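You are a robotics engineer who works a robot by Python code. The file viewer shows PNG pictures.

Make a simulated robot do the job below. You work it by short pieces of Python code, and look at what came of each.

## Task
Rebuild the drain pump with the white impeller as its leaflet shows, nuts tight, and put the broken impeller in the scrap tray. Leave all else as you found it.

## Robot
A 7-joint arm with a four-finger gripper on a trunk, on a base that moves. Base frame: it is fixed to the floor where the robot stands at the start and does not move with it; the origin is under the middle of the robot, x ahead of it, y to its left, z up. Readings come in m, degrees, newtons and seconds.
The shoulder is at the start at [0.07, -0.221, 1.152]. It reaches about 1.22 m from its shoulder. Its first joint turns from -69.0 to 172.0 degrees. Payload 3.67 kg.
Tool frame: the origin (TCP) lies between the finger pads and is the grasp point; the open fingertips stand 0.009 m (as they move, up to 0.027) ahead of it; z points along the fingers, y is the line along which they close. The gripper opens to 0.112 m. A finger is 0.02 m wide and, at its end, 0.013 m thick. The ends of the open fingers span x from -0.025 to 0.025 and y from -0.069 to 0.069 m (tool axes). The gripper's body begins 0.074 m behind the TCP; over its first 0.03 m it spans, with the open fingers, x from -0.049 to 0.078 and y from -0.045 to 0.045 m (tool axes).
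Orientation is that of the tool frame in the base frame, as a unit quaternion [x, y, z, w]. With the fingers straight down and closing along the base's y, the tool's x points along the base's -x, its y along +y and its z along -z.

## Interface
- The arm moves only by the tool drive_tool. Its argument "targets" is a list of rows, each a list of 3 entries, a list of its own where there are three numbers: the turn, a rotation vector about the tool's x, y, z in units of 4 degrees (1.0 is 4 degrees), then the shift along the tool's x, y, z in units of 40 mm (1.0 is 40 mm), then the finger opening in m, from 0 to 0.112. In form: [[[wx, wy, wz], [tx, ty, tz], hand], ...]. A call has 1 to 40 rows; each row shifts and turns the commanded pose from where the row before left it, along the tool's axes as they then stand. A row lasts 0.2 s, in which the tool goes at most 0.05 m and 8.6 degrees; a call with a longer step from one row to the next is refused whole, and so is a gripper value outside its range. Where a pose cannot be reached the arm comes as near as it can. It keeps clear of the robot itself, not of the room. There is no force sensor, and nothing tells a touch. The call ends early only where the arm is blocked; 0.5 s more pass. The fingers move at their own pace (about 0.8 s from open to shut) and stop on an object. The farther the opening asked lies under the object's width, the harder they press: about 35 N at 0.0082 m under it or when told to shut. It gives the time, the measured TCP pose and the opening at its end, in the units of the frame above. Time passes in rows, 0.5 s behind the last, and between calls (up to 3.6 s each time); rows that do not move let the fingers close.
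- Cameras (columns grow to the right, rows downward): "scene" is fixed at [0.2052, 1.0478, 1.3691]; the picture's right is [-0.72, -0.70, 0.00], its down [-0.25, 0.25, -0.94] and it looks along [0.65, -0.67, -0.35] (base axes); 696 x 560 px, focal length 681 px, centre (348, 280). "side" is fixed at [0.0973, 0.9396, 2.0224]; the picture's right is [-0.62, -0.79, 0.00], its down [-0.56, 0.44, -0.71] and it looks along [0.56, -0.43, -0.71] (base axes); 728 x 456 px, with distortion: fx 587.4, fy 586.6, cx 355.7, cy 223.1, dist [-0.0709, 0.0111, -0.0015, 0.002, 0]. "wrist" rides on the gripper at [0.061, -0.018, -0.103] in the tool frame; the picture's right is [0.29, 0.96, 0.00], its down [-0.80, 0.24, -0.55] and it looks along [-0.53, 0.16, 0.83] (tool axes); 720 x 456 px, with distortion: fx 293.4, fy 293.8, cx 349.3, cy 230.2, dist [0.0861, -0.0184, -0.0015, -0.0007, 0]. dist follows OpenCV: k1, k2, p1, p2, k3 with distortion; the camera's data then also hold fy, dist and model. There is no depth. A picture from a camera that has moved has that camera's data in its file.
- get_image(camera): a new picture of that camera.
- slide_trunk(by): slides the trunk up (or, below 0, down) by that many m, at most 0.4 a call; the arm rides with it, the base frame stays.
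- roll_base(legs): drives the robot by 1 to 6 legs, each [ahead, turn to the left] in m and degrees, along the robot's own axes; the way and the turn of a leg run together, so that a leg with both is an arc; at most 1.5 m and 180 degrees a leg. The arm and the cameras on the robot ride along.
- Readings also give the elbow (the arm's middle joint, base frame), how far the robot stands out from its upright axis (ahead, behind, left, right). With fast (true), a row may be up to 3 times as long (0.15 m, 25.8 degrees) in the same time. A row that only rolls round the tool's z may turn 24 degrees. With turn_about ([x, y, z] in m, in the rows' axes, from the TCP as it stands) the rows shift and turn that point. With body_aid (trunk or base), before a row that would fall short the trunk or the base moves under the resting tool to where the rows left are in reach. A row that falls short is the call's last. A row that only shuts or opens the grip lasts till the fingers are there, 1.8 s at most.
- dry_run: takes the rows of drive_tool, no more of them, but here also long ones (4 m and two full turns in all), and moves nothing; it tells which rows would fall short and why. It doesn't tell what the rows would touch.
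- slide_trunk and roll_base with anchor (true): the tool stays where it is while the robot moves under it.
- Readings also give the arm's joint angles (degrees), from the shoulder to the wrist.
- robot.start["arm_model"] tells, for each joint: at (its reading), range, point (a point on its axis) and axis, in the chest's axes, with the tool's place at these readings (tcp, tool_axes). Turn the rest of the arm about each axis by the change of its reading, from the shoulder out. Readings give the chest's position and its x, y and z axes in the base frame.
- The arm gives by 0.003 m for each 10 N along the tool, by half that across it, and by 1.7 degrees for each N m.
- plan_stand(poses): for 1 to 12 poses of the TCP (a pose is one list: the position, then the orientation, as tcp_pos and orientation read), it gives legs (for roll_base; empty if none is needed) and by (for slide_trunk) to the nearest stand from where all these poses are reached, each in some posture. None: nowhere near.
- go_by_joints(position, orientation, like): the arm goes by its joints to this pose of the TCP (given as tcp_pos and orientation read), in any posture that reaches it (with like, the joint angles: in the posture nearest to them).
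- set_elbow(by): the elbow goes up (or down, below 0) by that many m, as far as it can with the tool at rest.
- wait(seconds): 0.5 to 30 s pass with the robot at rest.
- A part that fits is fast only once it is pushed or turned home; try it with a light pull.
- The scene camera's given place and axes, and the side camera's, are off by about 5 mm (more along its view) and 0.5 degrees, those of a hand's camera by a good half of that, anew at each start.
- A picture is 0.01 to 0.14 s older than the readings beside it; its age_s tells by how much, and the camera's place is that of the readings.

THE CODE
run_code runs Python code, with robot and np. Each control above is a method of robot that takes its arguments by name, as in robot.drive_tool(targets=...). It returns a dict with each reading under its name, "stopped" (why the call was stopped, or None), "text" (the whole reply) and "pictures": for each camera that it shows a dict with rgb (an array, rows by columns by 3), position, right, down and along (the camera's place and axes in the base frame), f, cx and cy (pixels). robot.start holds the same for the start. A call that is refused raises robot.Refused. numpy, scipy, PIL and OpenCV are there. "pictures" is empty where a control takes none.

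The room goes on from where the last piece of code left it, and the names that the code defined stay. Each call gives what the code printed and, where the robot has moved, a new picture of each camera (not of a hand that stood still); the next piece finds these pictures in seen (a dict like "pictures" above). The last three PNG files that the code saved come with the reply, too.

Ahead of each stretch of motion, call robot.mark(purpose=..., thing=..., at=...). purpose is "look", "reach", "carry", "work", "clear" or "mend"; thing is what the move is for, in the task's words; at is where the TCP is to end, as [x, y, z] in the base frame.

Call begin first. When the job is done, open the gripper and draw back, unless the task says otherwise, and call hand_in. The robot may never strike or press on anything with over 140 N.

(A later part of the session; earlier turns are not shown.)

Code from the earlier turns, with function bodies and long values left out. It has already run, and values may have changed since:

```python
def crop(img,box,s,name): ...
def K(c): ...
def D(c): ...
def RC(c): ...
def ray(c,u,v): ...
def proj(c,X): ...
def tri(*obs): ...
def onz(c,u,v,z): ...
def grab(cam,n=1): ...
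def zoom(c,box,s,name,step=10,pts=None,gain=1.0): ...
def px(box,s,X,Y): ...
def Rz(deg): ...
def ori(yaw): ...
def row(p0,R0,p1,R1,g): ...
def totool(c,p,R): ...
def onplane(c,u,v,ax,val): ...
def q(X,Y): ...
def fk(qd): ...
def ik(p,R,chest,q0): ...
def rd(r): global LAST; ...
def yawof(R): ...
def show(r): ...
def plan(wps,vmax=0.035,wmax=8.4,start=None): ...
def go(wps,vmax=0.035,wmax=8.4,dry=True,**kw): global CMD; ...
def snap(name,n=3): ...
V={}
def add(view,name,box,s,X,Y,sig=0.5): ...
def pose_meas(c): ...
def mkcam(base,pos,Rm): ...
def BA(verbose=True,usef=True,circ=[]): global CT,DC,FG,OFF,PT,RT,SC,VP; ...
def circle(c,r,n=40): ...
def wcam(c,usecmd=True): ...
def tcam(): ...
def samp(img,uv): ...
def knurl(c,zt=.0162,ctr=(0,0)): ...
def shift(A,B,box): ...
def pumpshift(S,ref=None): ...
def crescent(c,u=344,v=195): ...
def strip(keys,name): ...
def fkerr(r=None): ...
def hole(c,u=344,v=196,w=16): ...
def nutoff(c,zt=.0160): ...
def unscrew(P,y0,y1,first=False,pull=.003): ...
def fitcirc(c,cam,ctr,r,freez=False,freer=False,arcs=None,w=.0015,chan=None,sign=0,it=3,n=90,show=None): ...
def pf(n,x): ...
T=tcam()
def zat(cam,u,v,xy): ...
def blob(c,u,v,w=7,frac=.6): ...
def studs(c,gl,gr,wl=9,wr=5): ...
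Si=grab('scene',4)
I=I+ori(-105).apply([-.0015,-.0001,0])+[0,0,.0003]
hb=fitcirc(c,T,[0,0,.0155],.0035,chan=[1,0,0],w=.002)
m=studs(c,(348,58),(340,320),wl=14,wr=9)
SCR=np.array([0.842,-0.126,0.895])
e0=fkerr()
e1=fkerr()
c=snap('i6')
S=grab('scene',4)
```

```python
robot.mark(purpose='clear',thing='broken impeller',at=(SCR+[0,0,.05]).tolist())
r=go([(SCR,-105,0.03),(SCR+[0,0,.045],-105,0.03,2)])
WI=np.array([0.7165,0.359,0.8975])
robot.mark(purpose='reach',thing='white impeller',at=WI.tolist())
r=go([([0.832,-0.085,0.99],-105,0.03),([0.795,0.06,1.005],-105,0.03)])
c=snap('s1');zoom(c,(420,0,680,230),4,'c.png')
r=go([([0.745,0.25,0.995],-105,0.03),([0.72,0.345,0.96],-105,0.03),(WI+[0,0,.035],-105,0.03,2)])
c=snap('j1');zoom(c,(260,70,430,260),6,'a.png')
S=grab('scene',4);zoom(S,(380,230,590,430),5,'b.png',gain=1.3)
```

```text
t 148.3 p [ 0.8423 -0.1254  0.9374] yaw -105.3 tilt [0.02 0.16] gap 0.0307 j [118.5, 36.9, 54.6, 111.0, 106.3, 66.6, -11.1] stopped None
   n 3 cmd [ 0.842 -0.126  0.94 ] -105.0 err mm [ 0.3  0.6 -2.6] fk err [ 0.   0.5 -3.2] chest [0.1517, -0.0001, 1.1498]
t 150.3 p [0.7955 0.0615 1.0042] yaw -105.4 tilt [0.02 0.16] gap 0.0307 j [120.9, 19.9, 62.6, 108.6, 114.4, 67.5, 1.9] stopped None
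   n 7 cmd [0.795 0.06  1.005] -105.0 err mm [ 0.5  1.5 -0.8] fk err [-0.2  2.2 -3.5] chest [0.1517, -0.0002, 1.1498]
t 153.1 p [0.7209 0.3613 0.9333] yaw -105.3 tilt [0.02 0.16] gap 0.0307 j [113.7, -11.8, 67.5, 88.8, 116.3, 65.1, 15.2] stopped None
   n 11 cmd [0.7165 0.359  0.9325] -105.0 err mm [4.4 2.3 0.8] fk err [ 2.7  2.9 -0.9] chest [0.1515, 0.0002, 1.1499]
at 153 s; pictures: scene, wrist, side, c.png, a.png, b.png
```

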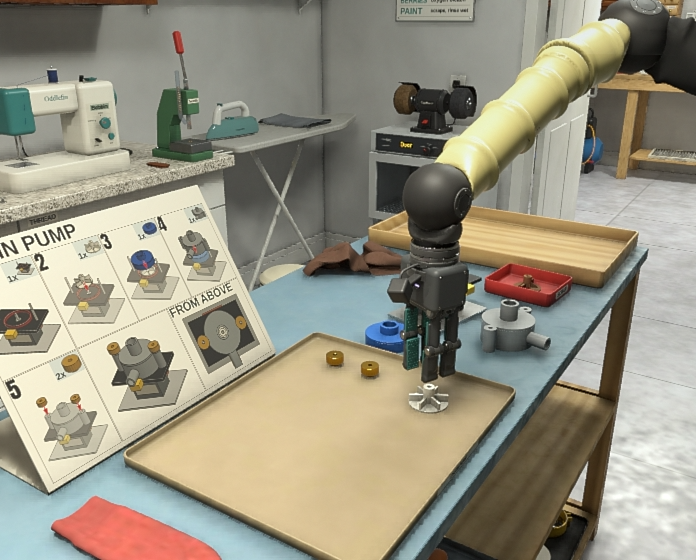

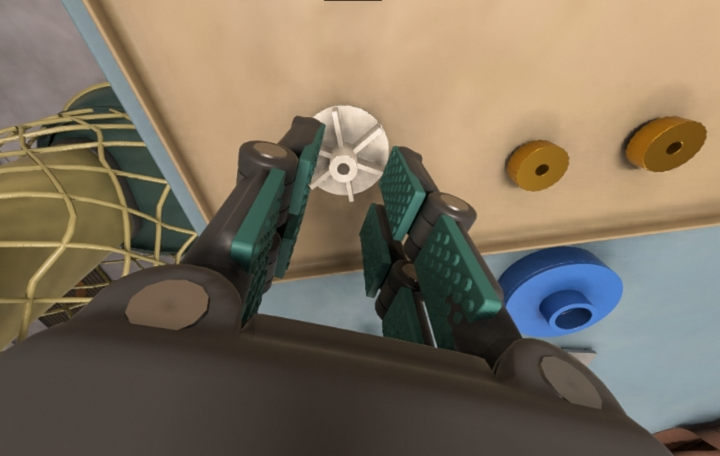

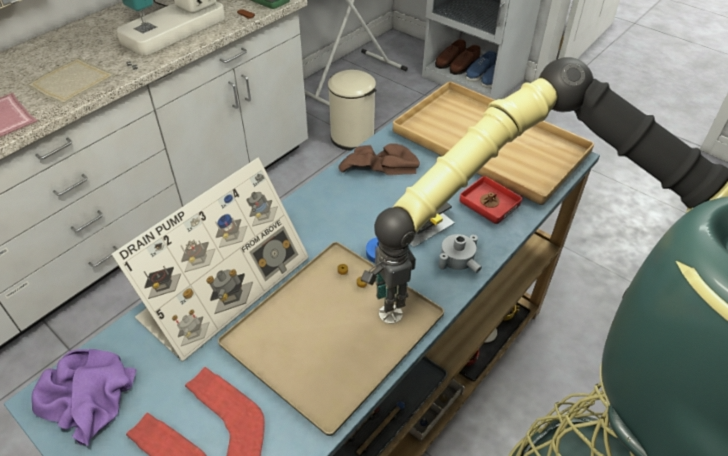

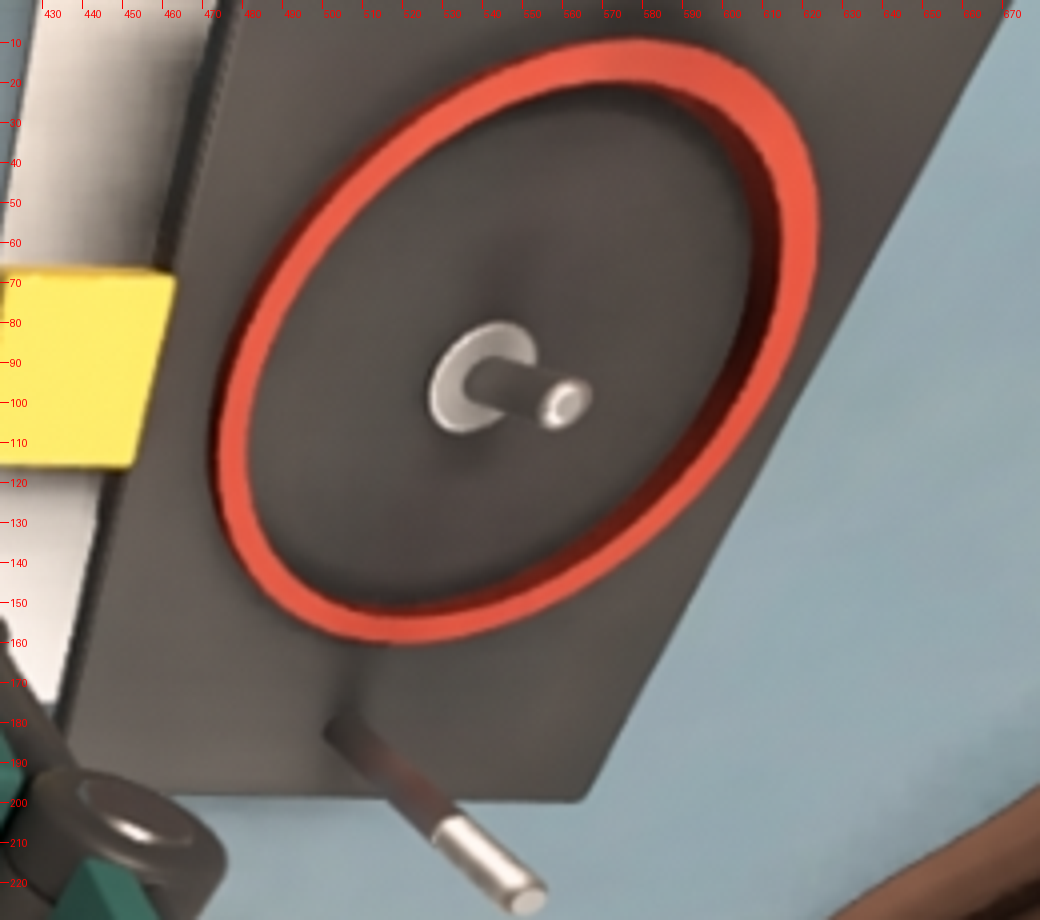

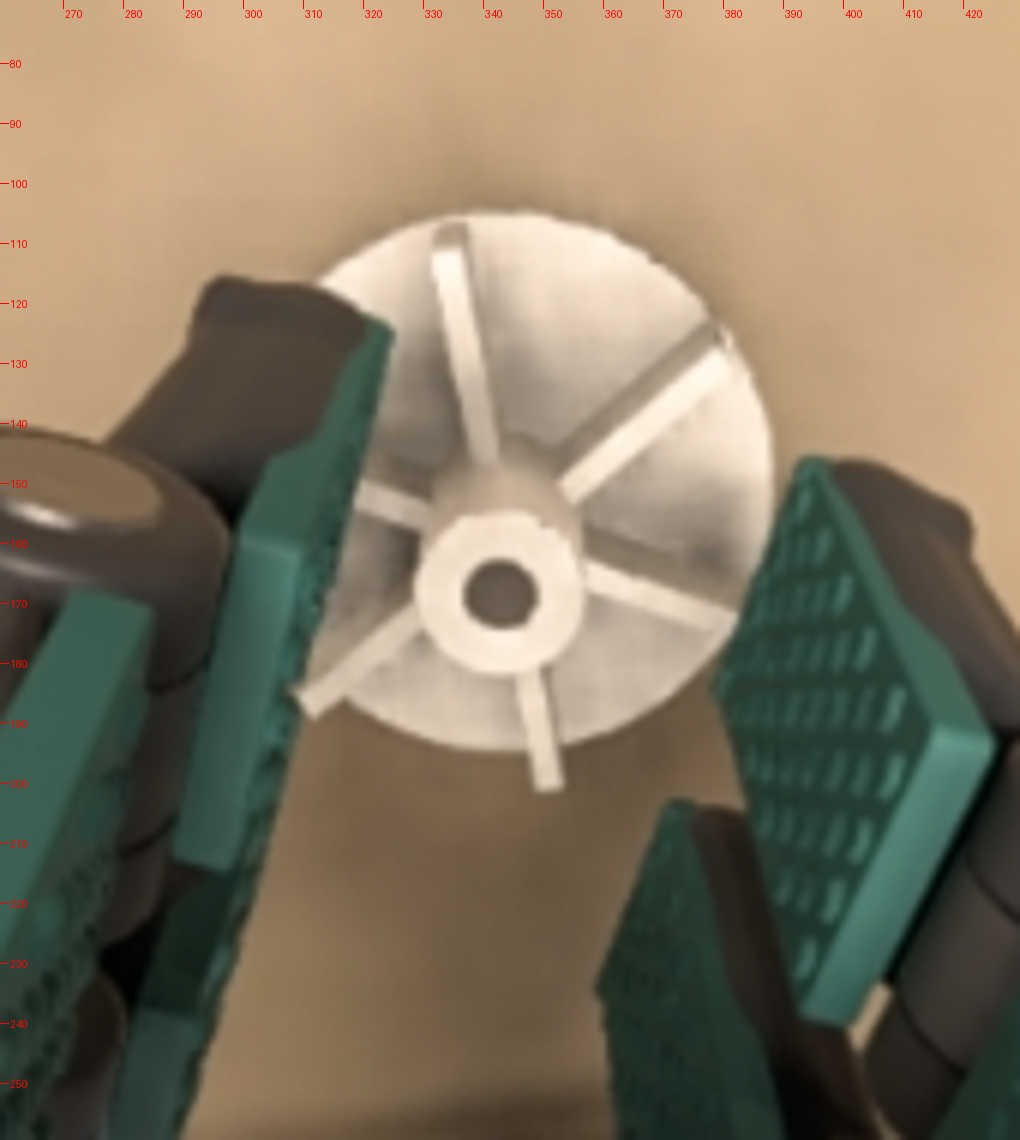

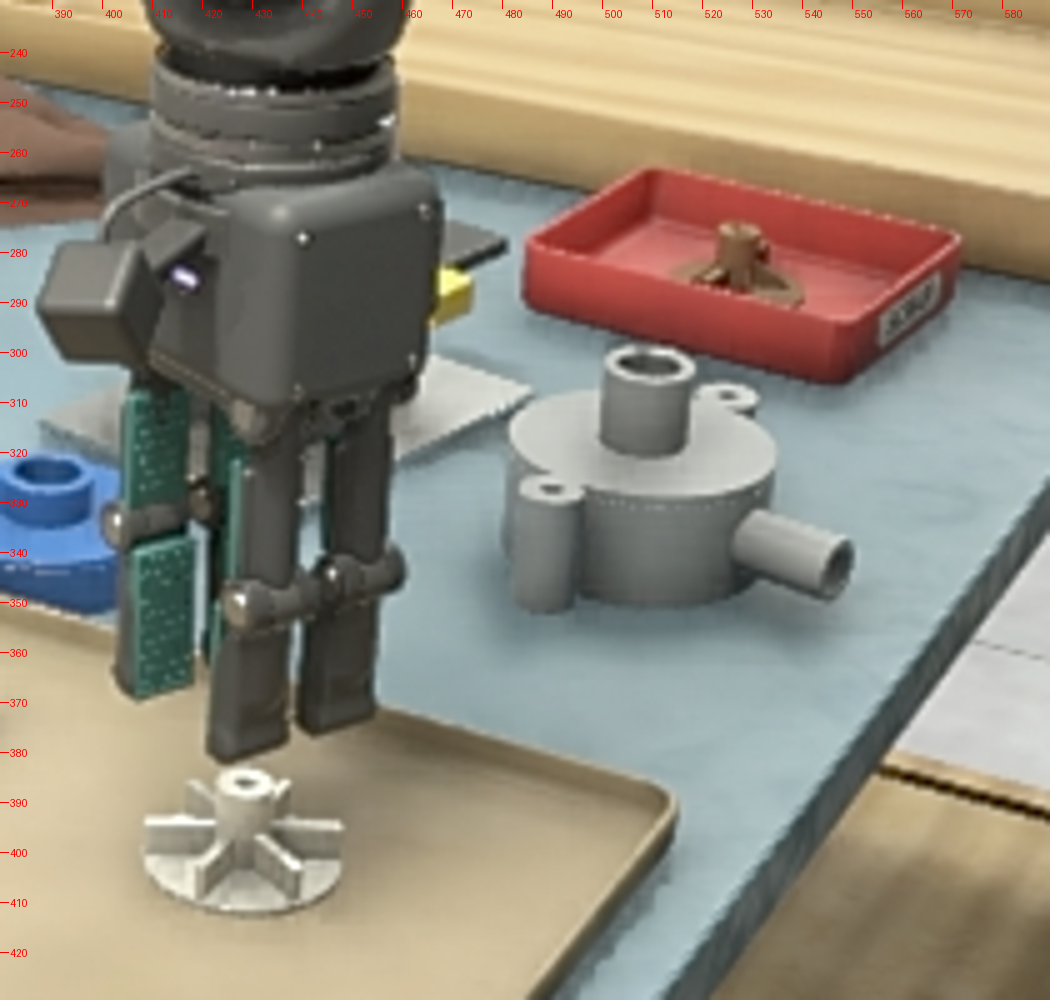

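```python
c=V['j1']
d=fitcirc(c,T,onplane(T,342,152,2,.077),.02816,freez=True,chan=[0,0,1],arcs=[(-40,75),(125,215)],w=.003,sign=-1);pf('disc',d)
zt=d[0][2]-.024
hh=fitcirc(c,T,onplane(T,343,168.6,2,zt),.00345,chan=[0,0,1],w=.001);pf('hole',hh)
hb=fitcirc(c,T,hh[0],.0079,freer=True,chan=[0,0,1],w=.001);pf('hub',hb)
zoom(c,(260,70,430,260),6,'a.png',pts=np.vstack([hb[3],hh[3],d[3]]))
```

```text
disc [-2.7  -0.15 77.97] r 28.16 med 0.07 n 49
hole [-2.73 -0.18 53.97] r 3.45 med 0.05 n 90
hub [-2.69 -0.2  53.97] r 7.93 med 0.09 n 87
at 153 s; pictures: a.png
```

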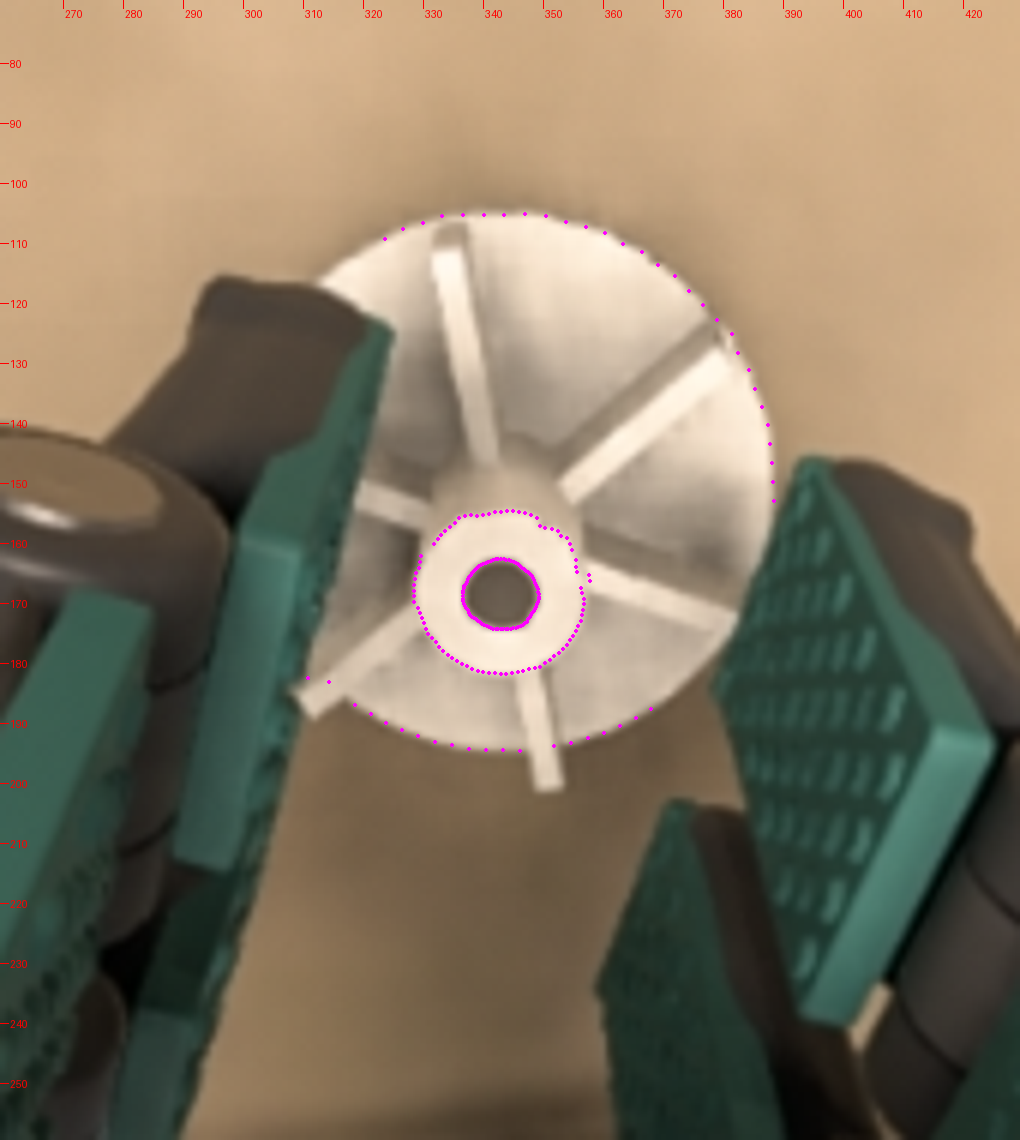

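```python
WI=np.array([0.7165,0.359,0.8943])+ori(-105).apply([-.0019,-.0001,0]);print(WI)
robot.mark(purpose='reach',thing='white impeller',at=WI.tolist())
r=go([(WI+[0,0,.015],-105,0.026),(WI,-105,0.026,2)])
c=snap('j2')
hh=fitcirc(c,T,[0,0,.0157],.00345,chan=[0,0,1],w=.003,sign=1);pf('hole',hh)
d=fitcirc(c,T,[hh[0][0],hh[0][1],.0397],.02816,chan=[0,0,1],arcs=[(-25,30),(160,195)],w=.002,sign=-1);pf('disc',d)
t=hh[0].copy();t[2]=0
if np.linalg.norm(t)<.003:
    w=[]
    if np.linalg.norm(t)>.0008: WI=WI+ori(-105).apply(t*.8);w=[(WI,-105,0.02)]
    r=go(w+[(WI,-105,0.0)])
    c=snap('j3')
zoom(c,(270,90,420,270),6,'a.png')
```

```text
[0.7159 0.3572 0.8943]
t 154.0 p [0.7186 0.3598 0.8957] yaw -105.2 tilt [-0.14  0.18] gap 0.0258 j [111.6, -12.5, 65.4, 89.0, 114.4, 62.9, 16.1] stopped None
   n 3 cmd [0.7159 0.3572 0.8943] -105.0 err mm [2.7 2.6 1.4] fk err [ 2.8  2.8 -0. ] chest [0.1517, 0.0006, 1.1499]
hole [ 0.02 -0.38 15.7 ] r 3.45 med 0.04 n 90
disc [ 0.07 -0.51 39.7 ] r 28.16 med 0.06 n 23
t 154.8 p [0.7182 0.3603 0.8952] yaw -105.3 tilt [-0.14  0.18] gap 0.0105 j [111.5, -12.5, 65.3, 89.0, 114.3, 62.8, 16.2] stopped None
   n 1 cmd [0.7159 0.3572 0.8943] -105.0 err mm [2.3 3.1 0.9] fk err [ 3.1  2.4 -1.5] chest [0.1515, 0.0005, 1.1498]
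at 155 s; pictures: scene, wrist, side, a.png
```

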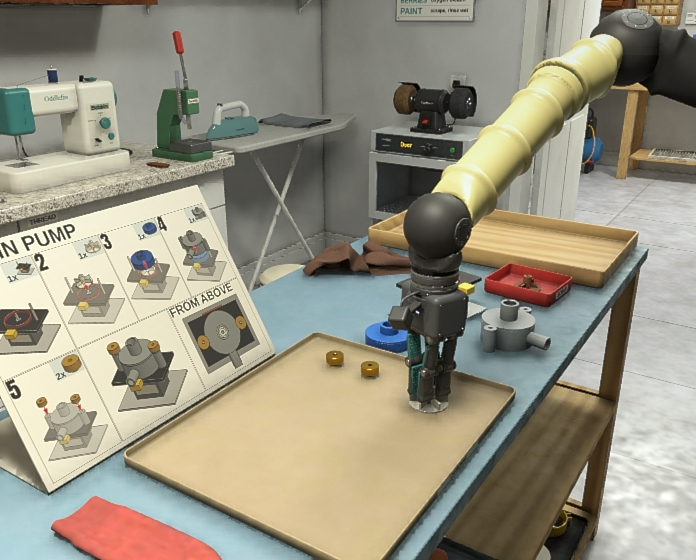

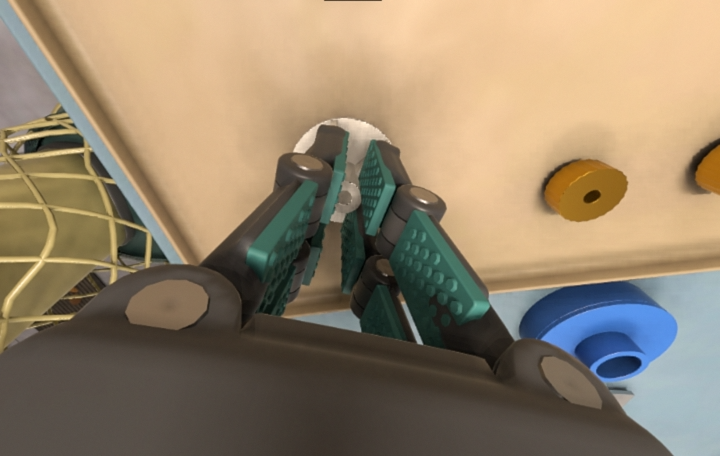

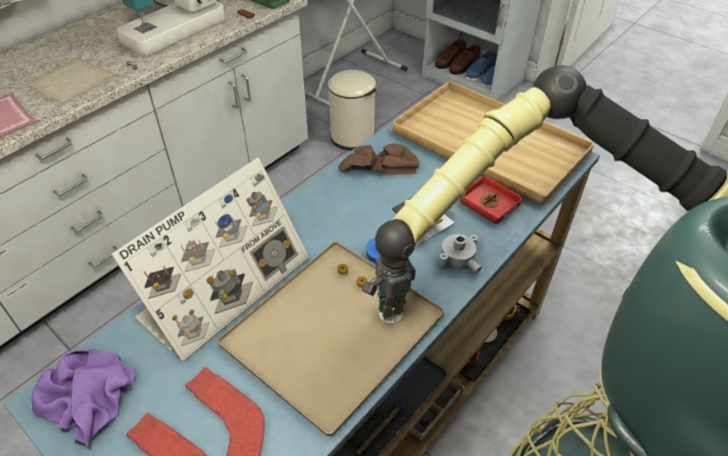

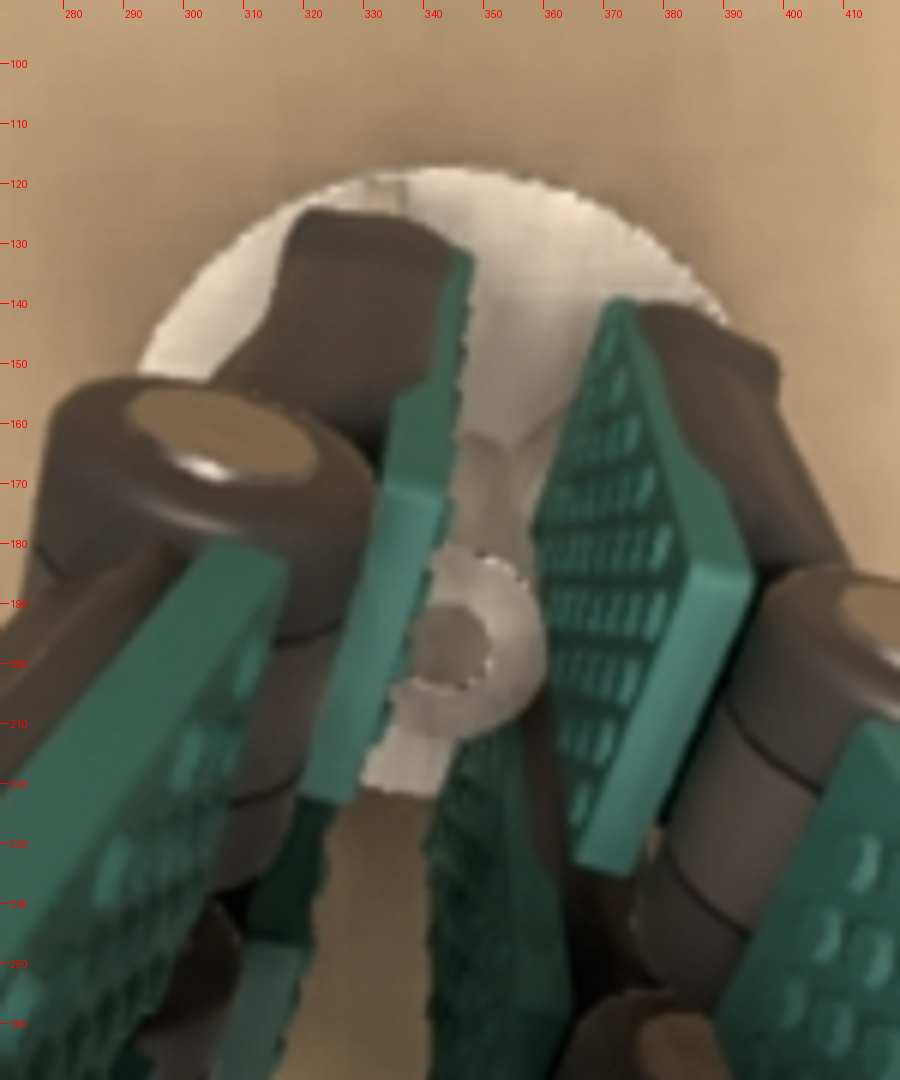

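```python
def seal(c,guess,arcs=[(-75,60)]):
    return fitcirc(c,T,guess,.03717,freez=True,chan=[1,-1,0],arcs=arcs,w=.004,sign=-1,n=180,it=4)
for k,z in[('i1',.076),('i2',.039),('i3',.039),('i4',.043),('i5',.07)]:
    pf(k,seal(V[k],[0,0,z],[(-65,50)] if k not in('i1','i2') else [(-45,50)]))
def impfit(c,white):
    return fitcirc(c,T,[0,0,.0397],.02816,freez=True,chan=[0,0,1] if white else [1,0,-1],arcs=[(-70,40),(178,192)],w=.002,sign=-1,n=180)
for k in('i3','i4','i5','j3'): pf('imp '+k,impfit(V[k],k[0]=='j'))
robot.mark(purpose='carry',thing='white impeller',at=I.tolist())
r=go([(WI+[0,0,.04],-105,0.0,2),([0.76,0.31,0.99],-105,0.0),([0.85,0.175,1.04],-105,0.0),([0.895,0.102,1.035],-105,0.0),(I+[0,0,.05],-105,0.0),(I+[0,0,.03],-105,0.0,2)])
c=snap('j4');s=seal(c,[0,0,.07],[(-65,50)]);pf('seal',s);d=impfit(c,True);pf('imp',d)
zoom(c,(220,0,480,330),4,'a.png',pts=np.vstack([s[3],d[3]]))
S=grab('scene',4);zoom(S,(405,230,475,300),14,'c.png',gain=1.3)
```

```text
i1 [ 2.12 -1.81 76.51] r 37.17 med 0.03 n 48
i2 [-1.56 -0.58 39.26] r 37.17 med 0.06 n 48
i3 [-0.94  0.24 41.59] r 37.17 med 0.07 n 58
i4 [-0.4   0.35 45.44] r 37.17 med 0.04 n 58
i5 [-0.23  0.76 74.07] r 37.17 med 0.03 n 58
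imp i3 [-0.03 -0.17 38.09] r 28.16 med 0.08 n 60
imp i4 [-0.14 -0.15 39.12] r 28.16 med 0.08 n 60
imp i5 [-0.74  0.02 42.75] r 28.16 med 0.04 n 61
imp j3 [-0.6   0.07 40.07] r 28.16 med 0.09 n 62
t 158.5 p [0.9044 0.0923 0.9926] yaw -105.3 tilt [-0.14  0.18] gap 0.0105 j [114.7, 14.4, 63.8, 91.0, 115.0, 71.5, -7.8] stopped None
   n 16 cmd [0.9027 0.092  0.993 ] -105.0 err mm [ 1.7  0.3 -0.4] fk err [ 1.1 -0.3  0.4] chest [0.1515, -0.0007, 1.1523]
seal [ 0.57  0.54 71.97] r 37.17 med 0.06 n 58
imp [-0.26 -0.07 40.48] r 28.16 med 0.05 n 62
at 158 s; pictures: scene, wrist, side, a.png, c.png
```

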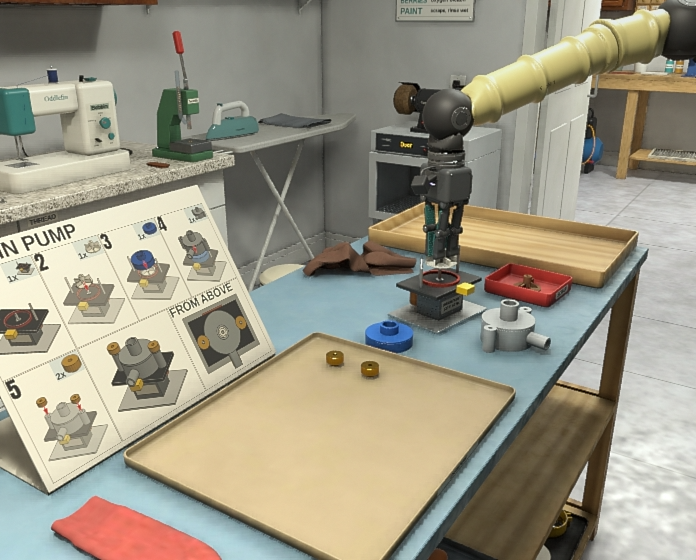

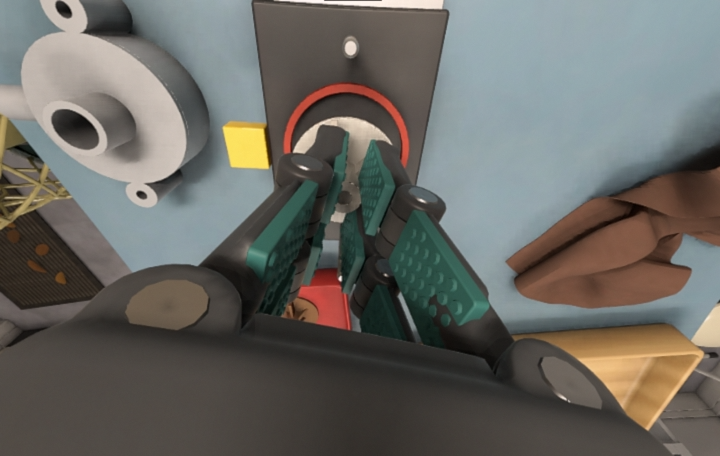

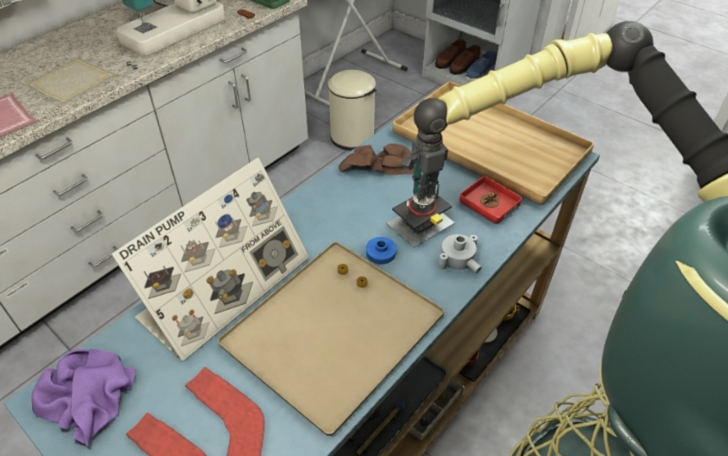

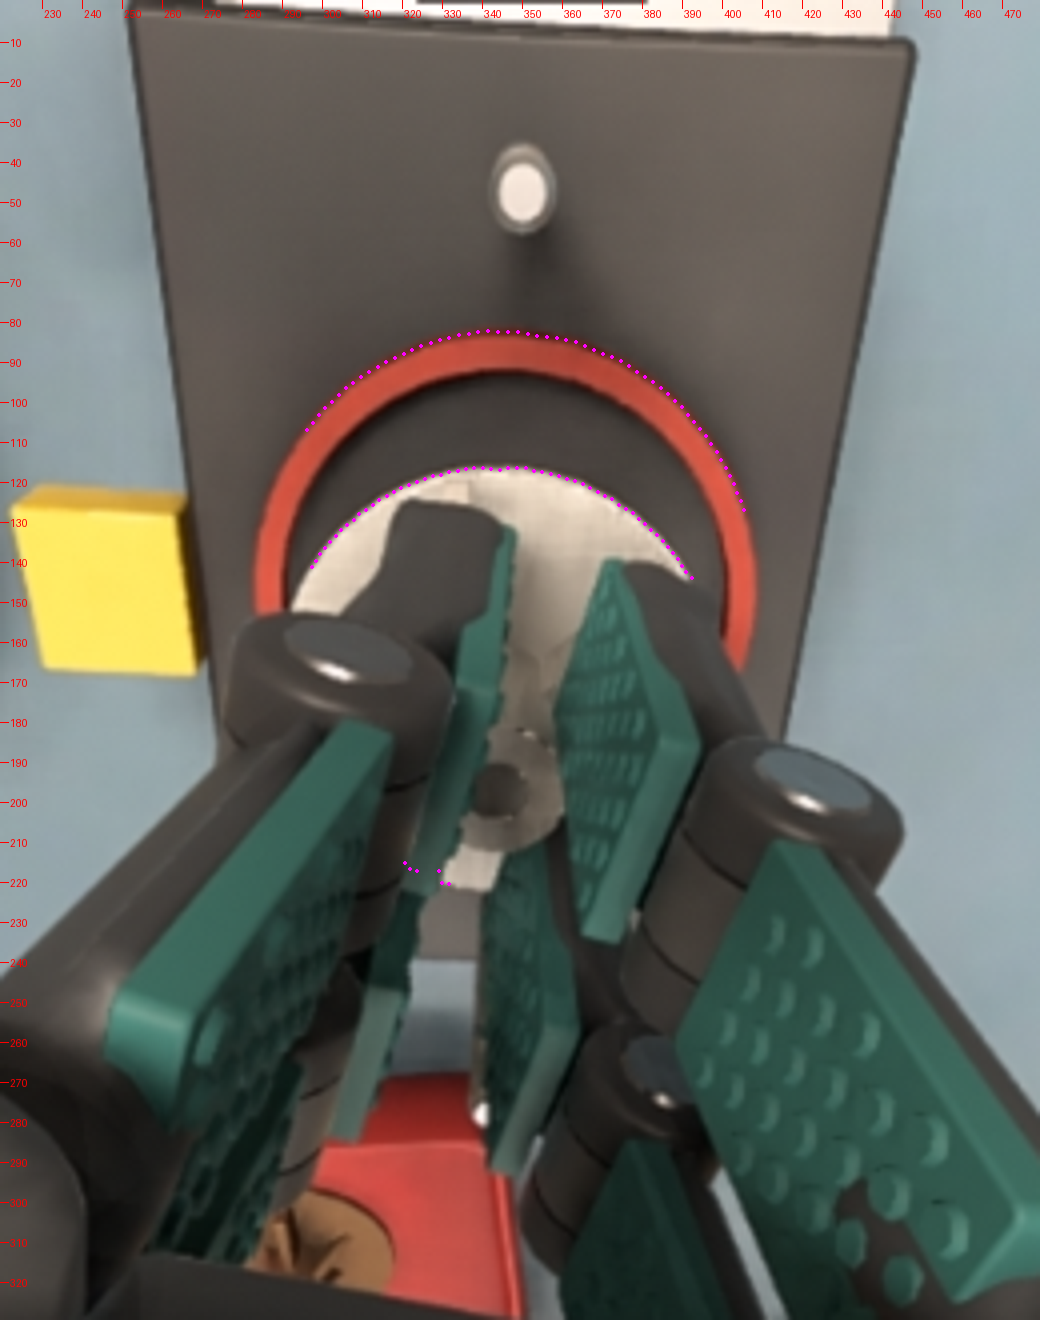

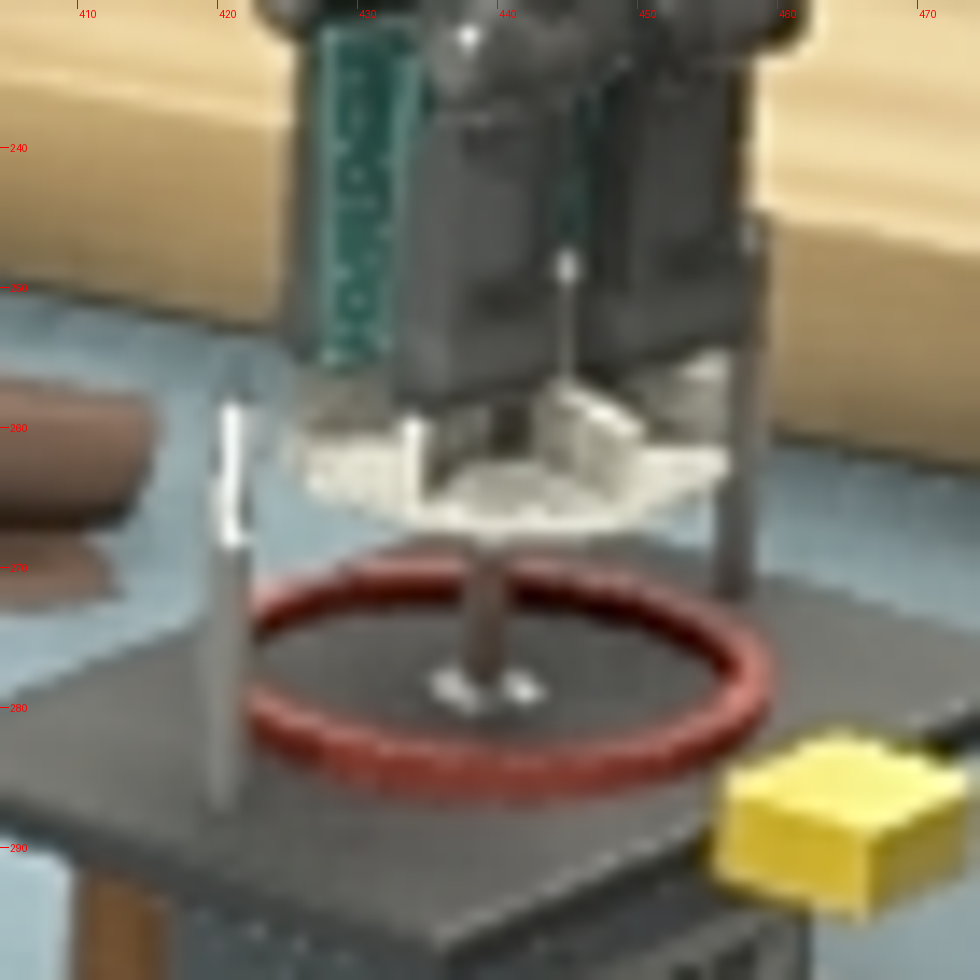

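```python
IP=I+ori(-105).apply([.0007,.0001,0])
r=go([(IP+[0,0,.022],-105,0.0,2)])
c=snap('j5');s=seal(c,[0,0,.064],[(-65,50)]);pf('seal',s);d=impfit(c,True);pf('imp',d)
for k,z in[('i4',-.007),('i5',.0225),('j4',.0208),('j5',s[0][2]-.0515)]:
    u=proj(T,[.0522,-.0133,z])[0];b_=blob(V[k],*u,13,.75);print(k,b_,(onplane(T,*b_,2,z)*1000).round(2))
```

```text
t 159.4 p [0.9046 0.0923 0.983 ] yaw -105.3 tilt [-0.14  0.18] gap 0.0105 j [114.1, 14.3, 63.4, 90.9, 114.5, 70.9, -7.7] stopped None
   n 2 cmd [0.9029 0.0926 0.985 ] -105.0 err mm [ 1.7 -0.3 -2. ] fk err [ 2.6 -1.7 -1.7] chest [0.1514, -0.0008, 1.1523]
seal [-0.36 -0.08 64.27] r 37.17 med 0.06 n 58
imp [-0.35 -0.03 41.01] r 28.16 med 0.05 n 62
i4 [350.1584  56.8909] [ 52.31 -13.29  -7.  ]
i5 [350.6087  50.3294] [ 52.46 -12.89  22.5 ]
j4 [350.183   47.6141] [ 53.23 -13.3   20.8 ]
j5 [347.7513  51.6571] [ 52.27 -13.93  12.77]
at 159 s; pictures: scene, wrist, side
```

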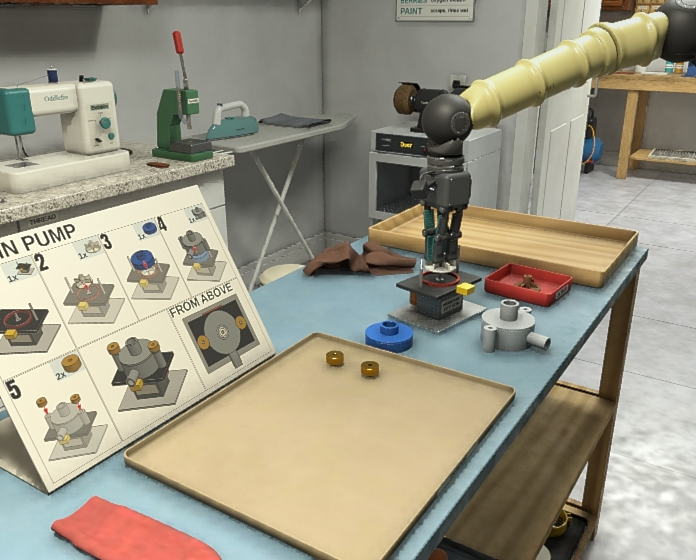

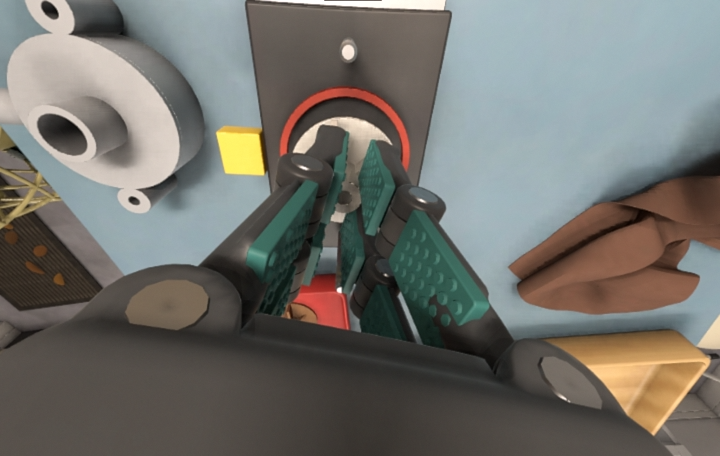

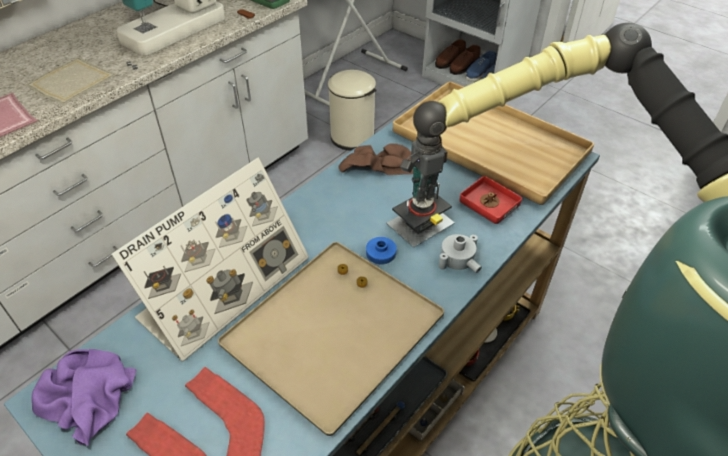

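```python
robot.mark(purpose='work',thing='white impeller',at=IP.tolist())
IP=IP+ori(-105).apply([0,-.0002,0])
r=go([(IP+[0,0,.014],-105,0.0,3)])
c=snap('j6');s=seal(c,[0,0,.056],[(-65,50)]);pf('seal',s);d=impfit(c,True);pf('imp',d)
if s[0][2]<.0575:
    r=go([(IP+[0,0,.002],-105,0.0,3),(IP-[0,0,.004],-105,0.0,3)]);print(fkerr())
    c=snap('j7');s=seal(c,[0,0,.041],[(-65,50)]);pf('seal',s);d=impfit(c,True);pf('imp',d)
    print(studs(c,(348,60),(340,324),wl=14,wr=9))
zoom(c,(220,0,480,330),4,'a.png',pts=np.vstack([s[3],d[3]]))
S=grab('scene',4);zoom(S,(405,230,475,300),14,'c.png',gain=1.3);pumpshift(S,Si)
```

```text
t 160.4 p [0.9047 0.0933 0.9745] yaw -105.3 tilt [-0.14  0.18] gap 0.0105 j [113.7, 14.1, 63.2, 91.0, 114.1, 70.4, -7.5] stopped None
   n 3 cmd [0.9028 0.0927 0.977 ] -105.0 err mm [ 1.9  0.6 -2.5] fk err [ 2.3  0.1 -0.9] chest [0.1516, -0.0008, 1.1523]
seal [-1.01  0.1  56.33] r 37.17 med 0.04 n 58
imp [-0.04 -0.16 39.  ] r 28.16 med 0.08 n 62
t 161.8 p [0.9047 0.0927 0.9606] yaw -105.3 tilt [0.11 0.23] gap 0.0105 j [112.9, 14.0, 62.6, 91.3, 113.2, 69.3, -7.0] stopped None
   n 6 cmd [0.9028 0.0927 0.959 ] -105.0 err mm [1.9 0.  1.6] fk err [ 1.6 -0.2  2.1] chest [0.1512, -0.0008, 1.1524]
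[1.9016 0.1433 1.9124]
seal [-0.82  0.49 41.14] r 37.17 med 0.05 n 58
imp [-0.17 -0.11 38.6 ] r 28.16 med 0.06 n 59
(array([-0.0006,  0.0004, -0.0112]), np.float64(-14.510049858794842), array([350.1176,  59.6993]), array([340.4031, 325.5029]))
c1 [ 0.0421 -0.0185] 0.998 | c2 [ 0.1684 -0.0899] 0.995 | c3 [-0.021   0.0584] 0.991 | yel [0.1179 0.0217] 0.997 | ref [-0.0306  0.0399] 0.956 |
at 162 s; pictures: scene, wrist, side, a.png, c.png
```

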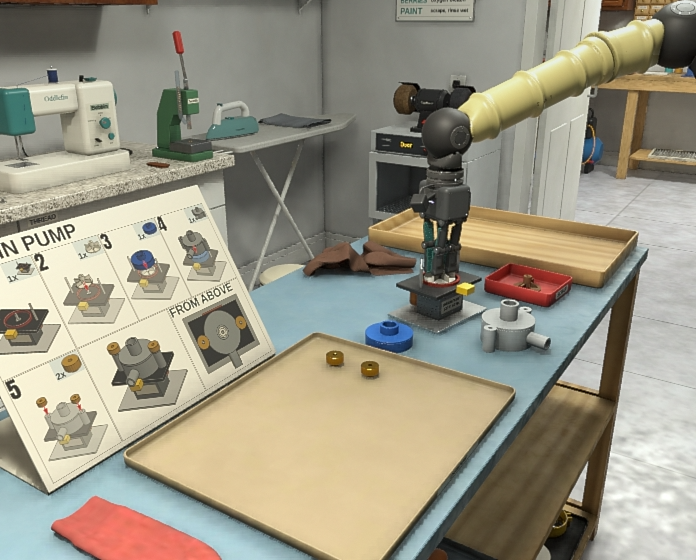

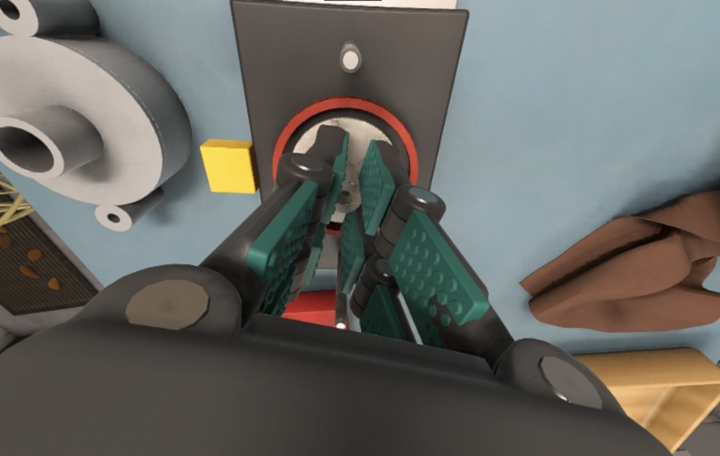

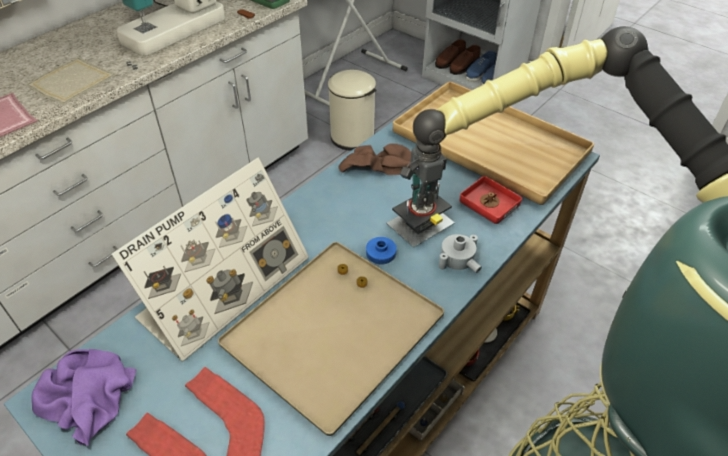

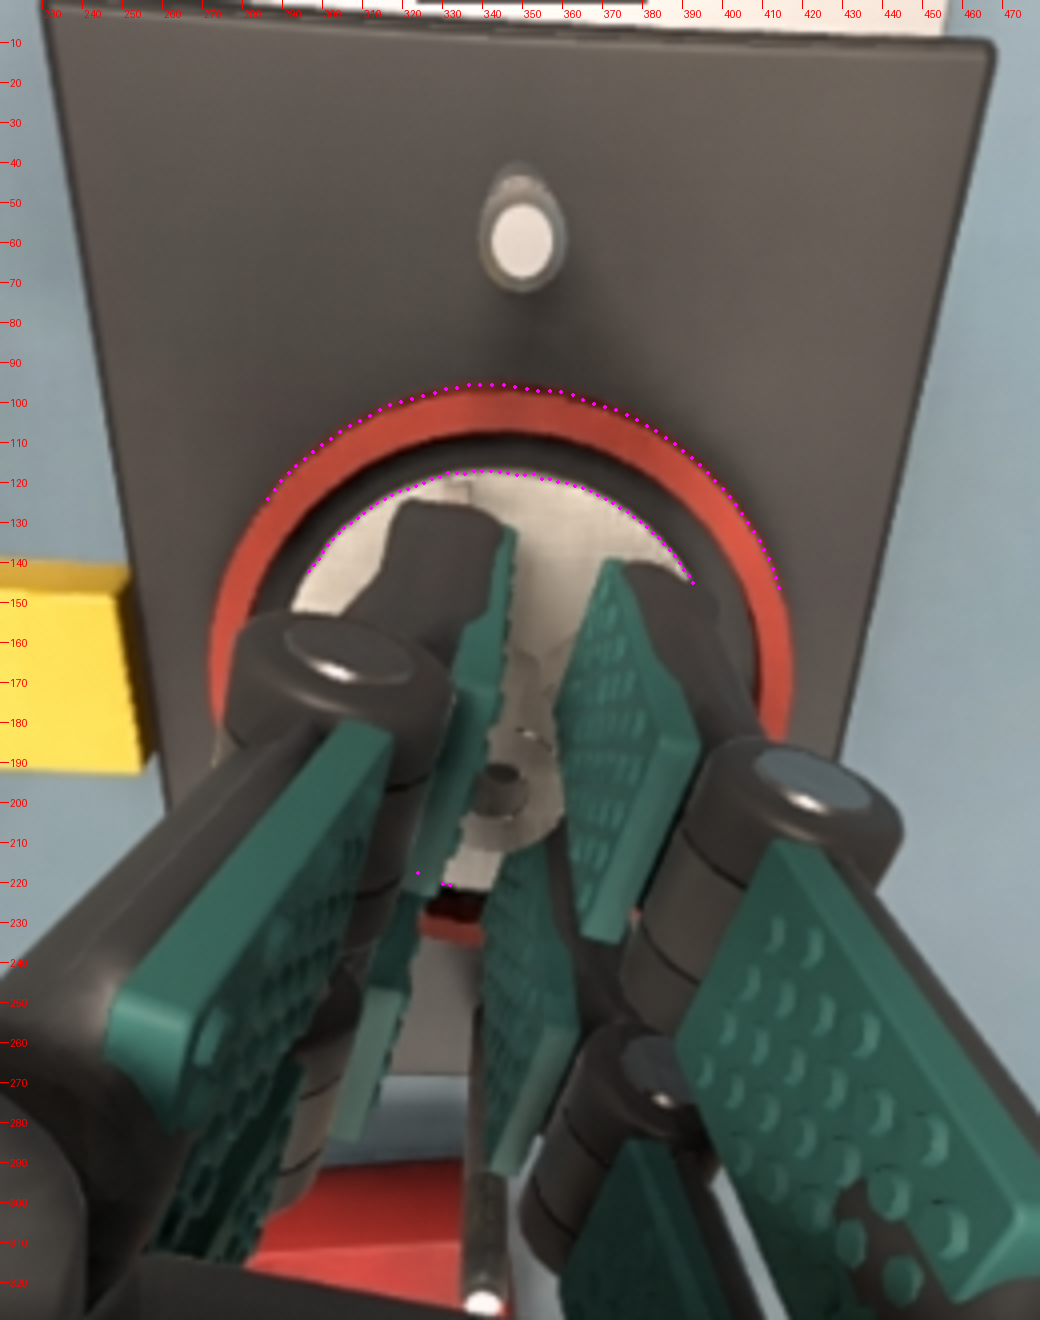

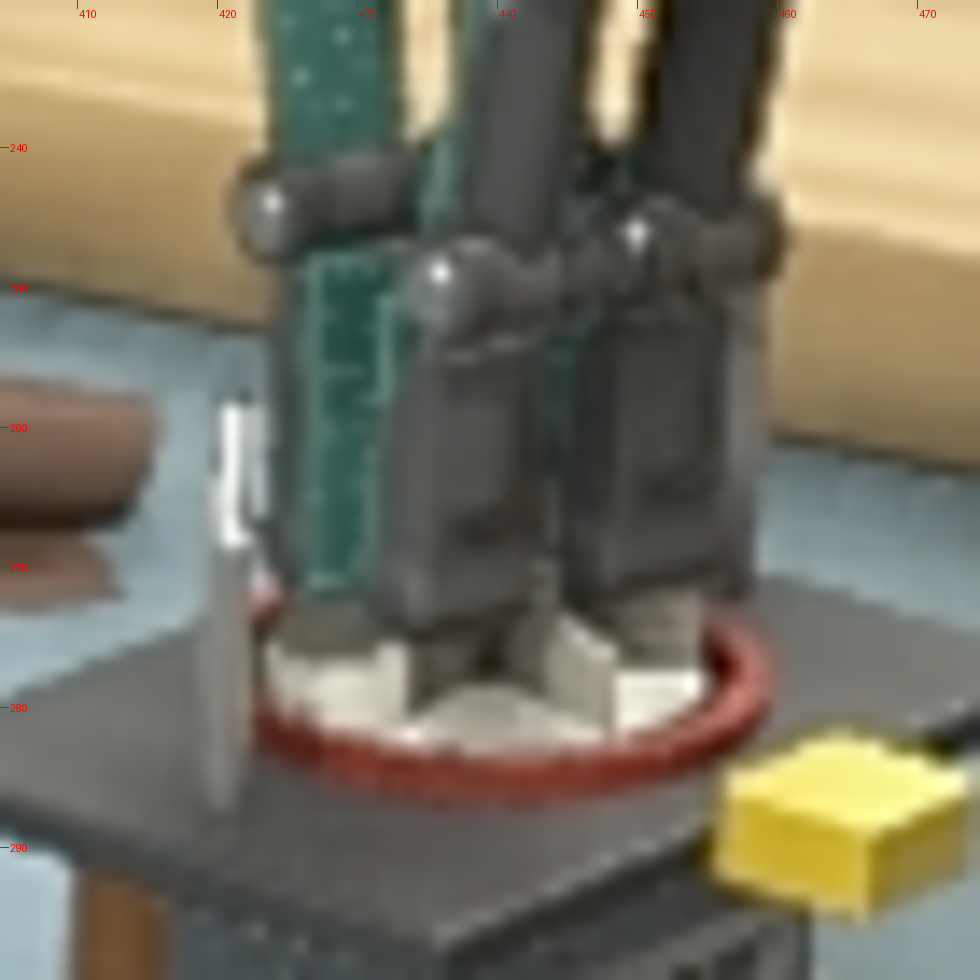

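```python
r=go([(IP-[0,0,.007],-105,0.0,2)]);print(fkerr())
c=snap('j8');print(studs(c,(348,60),(340,324),wl=14,wr=9));pf('imp',impfit(c,True))
r=go([(IP+[0,0,.001],-105,0.0,3)]);print(fkerr())
c=snap('j9');print(studs(c,(348,60),(340,324),wl=14,wr=9));pf('imp',impfit(c,True))
for k in('i3','j7','j8','j9'):
    print(k,shift(V['j7'],V[k],(295,112,395,128)) if k!='i3' else '',shift(V['j7'],V[k],(195,135,258,200)))
```

```text
t 162.3 p [0.9047 0.0928 0.9606] yaw -105.3 tilt [0.18 0.14] gap 0.0105 j [112.9, 13.9, 62.6, 91.2, 113.2, 69.4, -7.0] stopped None
   n 2 cmd [0.9028 0.0927 0.956 ] -105.0 err mm [1.9 0.1 4.6] fk err [3.  1.1 5.7] chest [0.1523, 0.0001, 1.1527]
[2.1552 0.6062 5.0301]
(array([-0.0006,  0.0005, -0.0111]), np.float64(-14.562506867162138), array([350.43  ,  60.0576]), array([340.7947, 325.5218]))
imp [-0.2  -0.09 38.67] r 28.16 med 0.07 n 63
t 163.3 p [0.9047 0.0926 0.9622] yaw -105.3 tilt [0.02 0.16] gap 0.0105 j [113.0, 13.9, 62.7, 91.2, 113.4, 69.6, -7.1] stopped None
   n 3 cmd [0.9028 0.0927 0.964 ] -105.0 err mm [ 1.9 -0.1 -1.8] fk err [ 1.9  1.  -2.2] chest [0.1521, -0.0004, 1.1514]
[ 1.395   0.9152 -1.0019]
(array([-0.0008,  0.0003, -0.0103]), np.float64(-14.509189345280816), array([349.8097,  60.3784]), array([340.2919, 324.133 ]))
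imp [-0.14 -0.12 38.58] r 28.16 med 0.07 n 60
i3  (array([-0.3734, -0.3894], dtype=float32), 0.999)
j7 (array([0., 0.], dtype=float32), 1.0) (array([0., 0.], dtype=float32), 1.0)
j8 (array([0.0286, 0.0183], dtype=float32), 1.0) (array([-0.0215,  0.1329], dtype=float32), 1.0)
j9 (array([-0.0286, -0.0591], dtype=float32), 1.0) (array([ 0.5243, -0.5866], dtype=float32), 0.999)
at 163 s; pictures: scene, wrist, side
```

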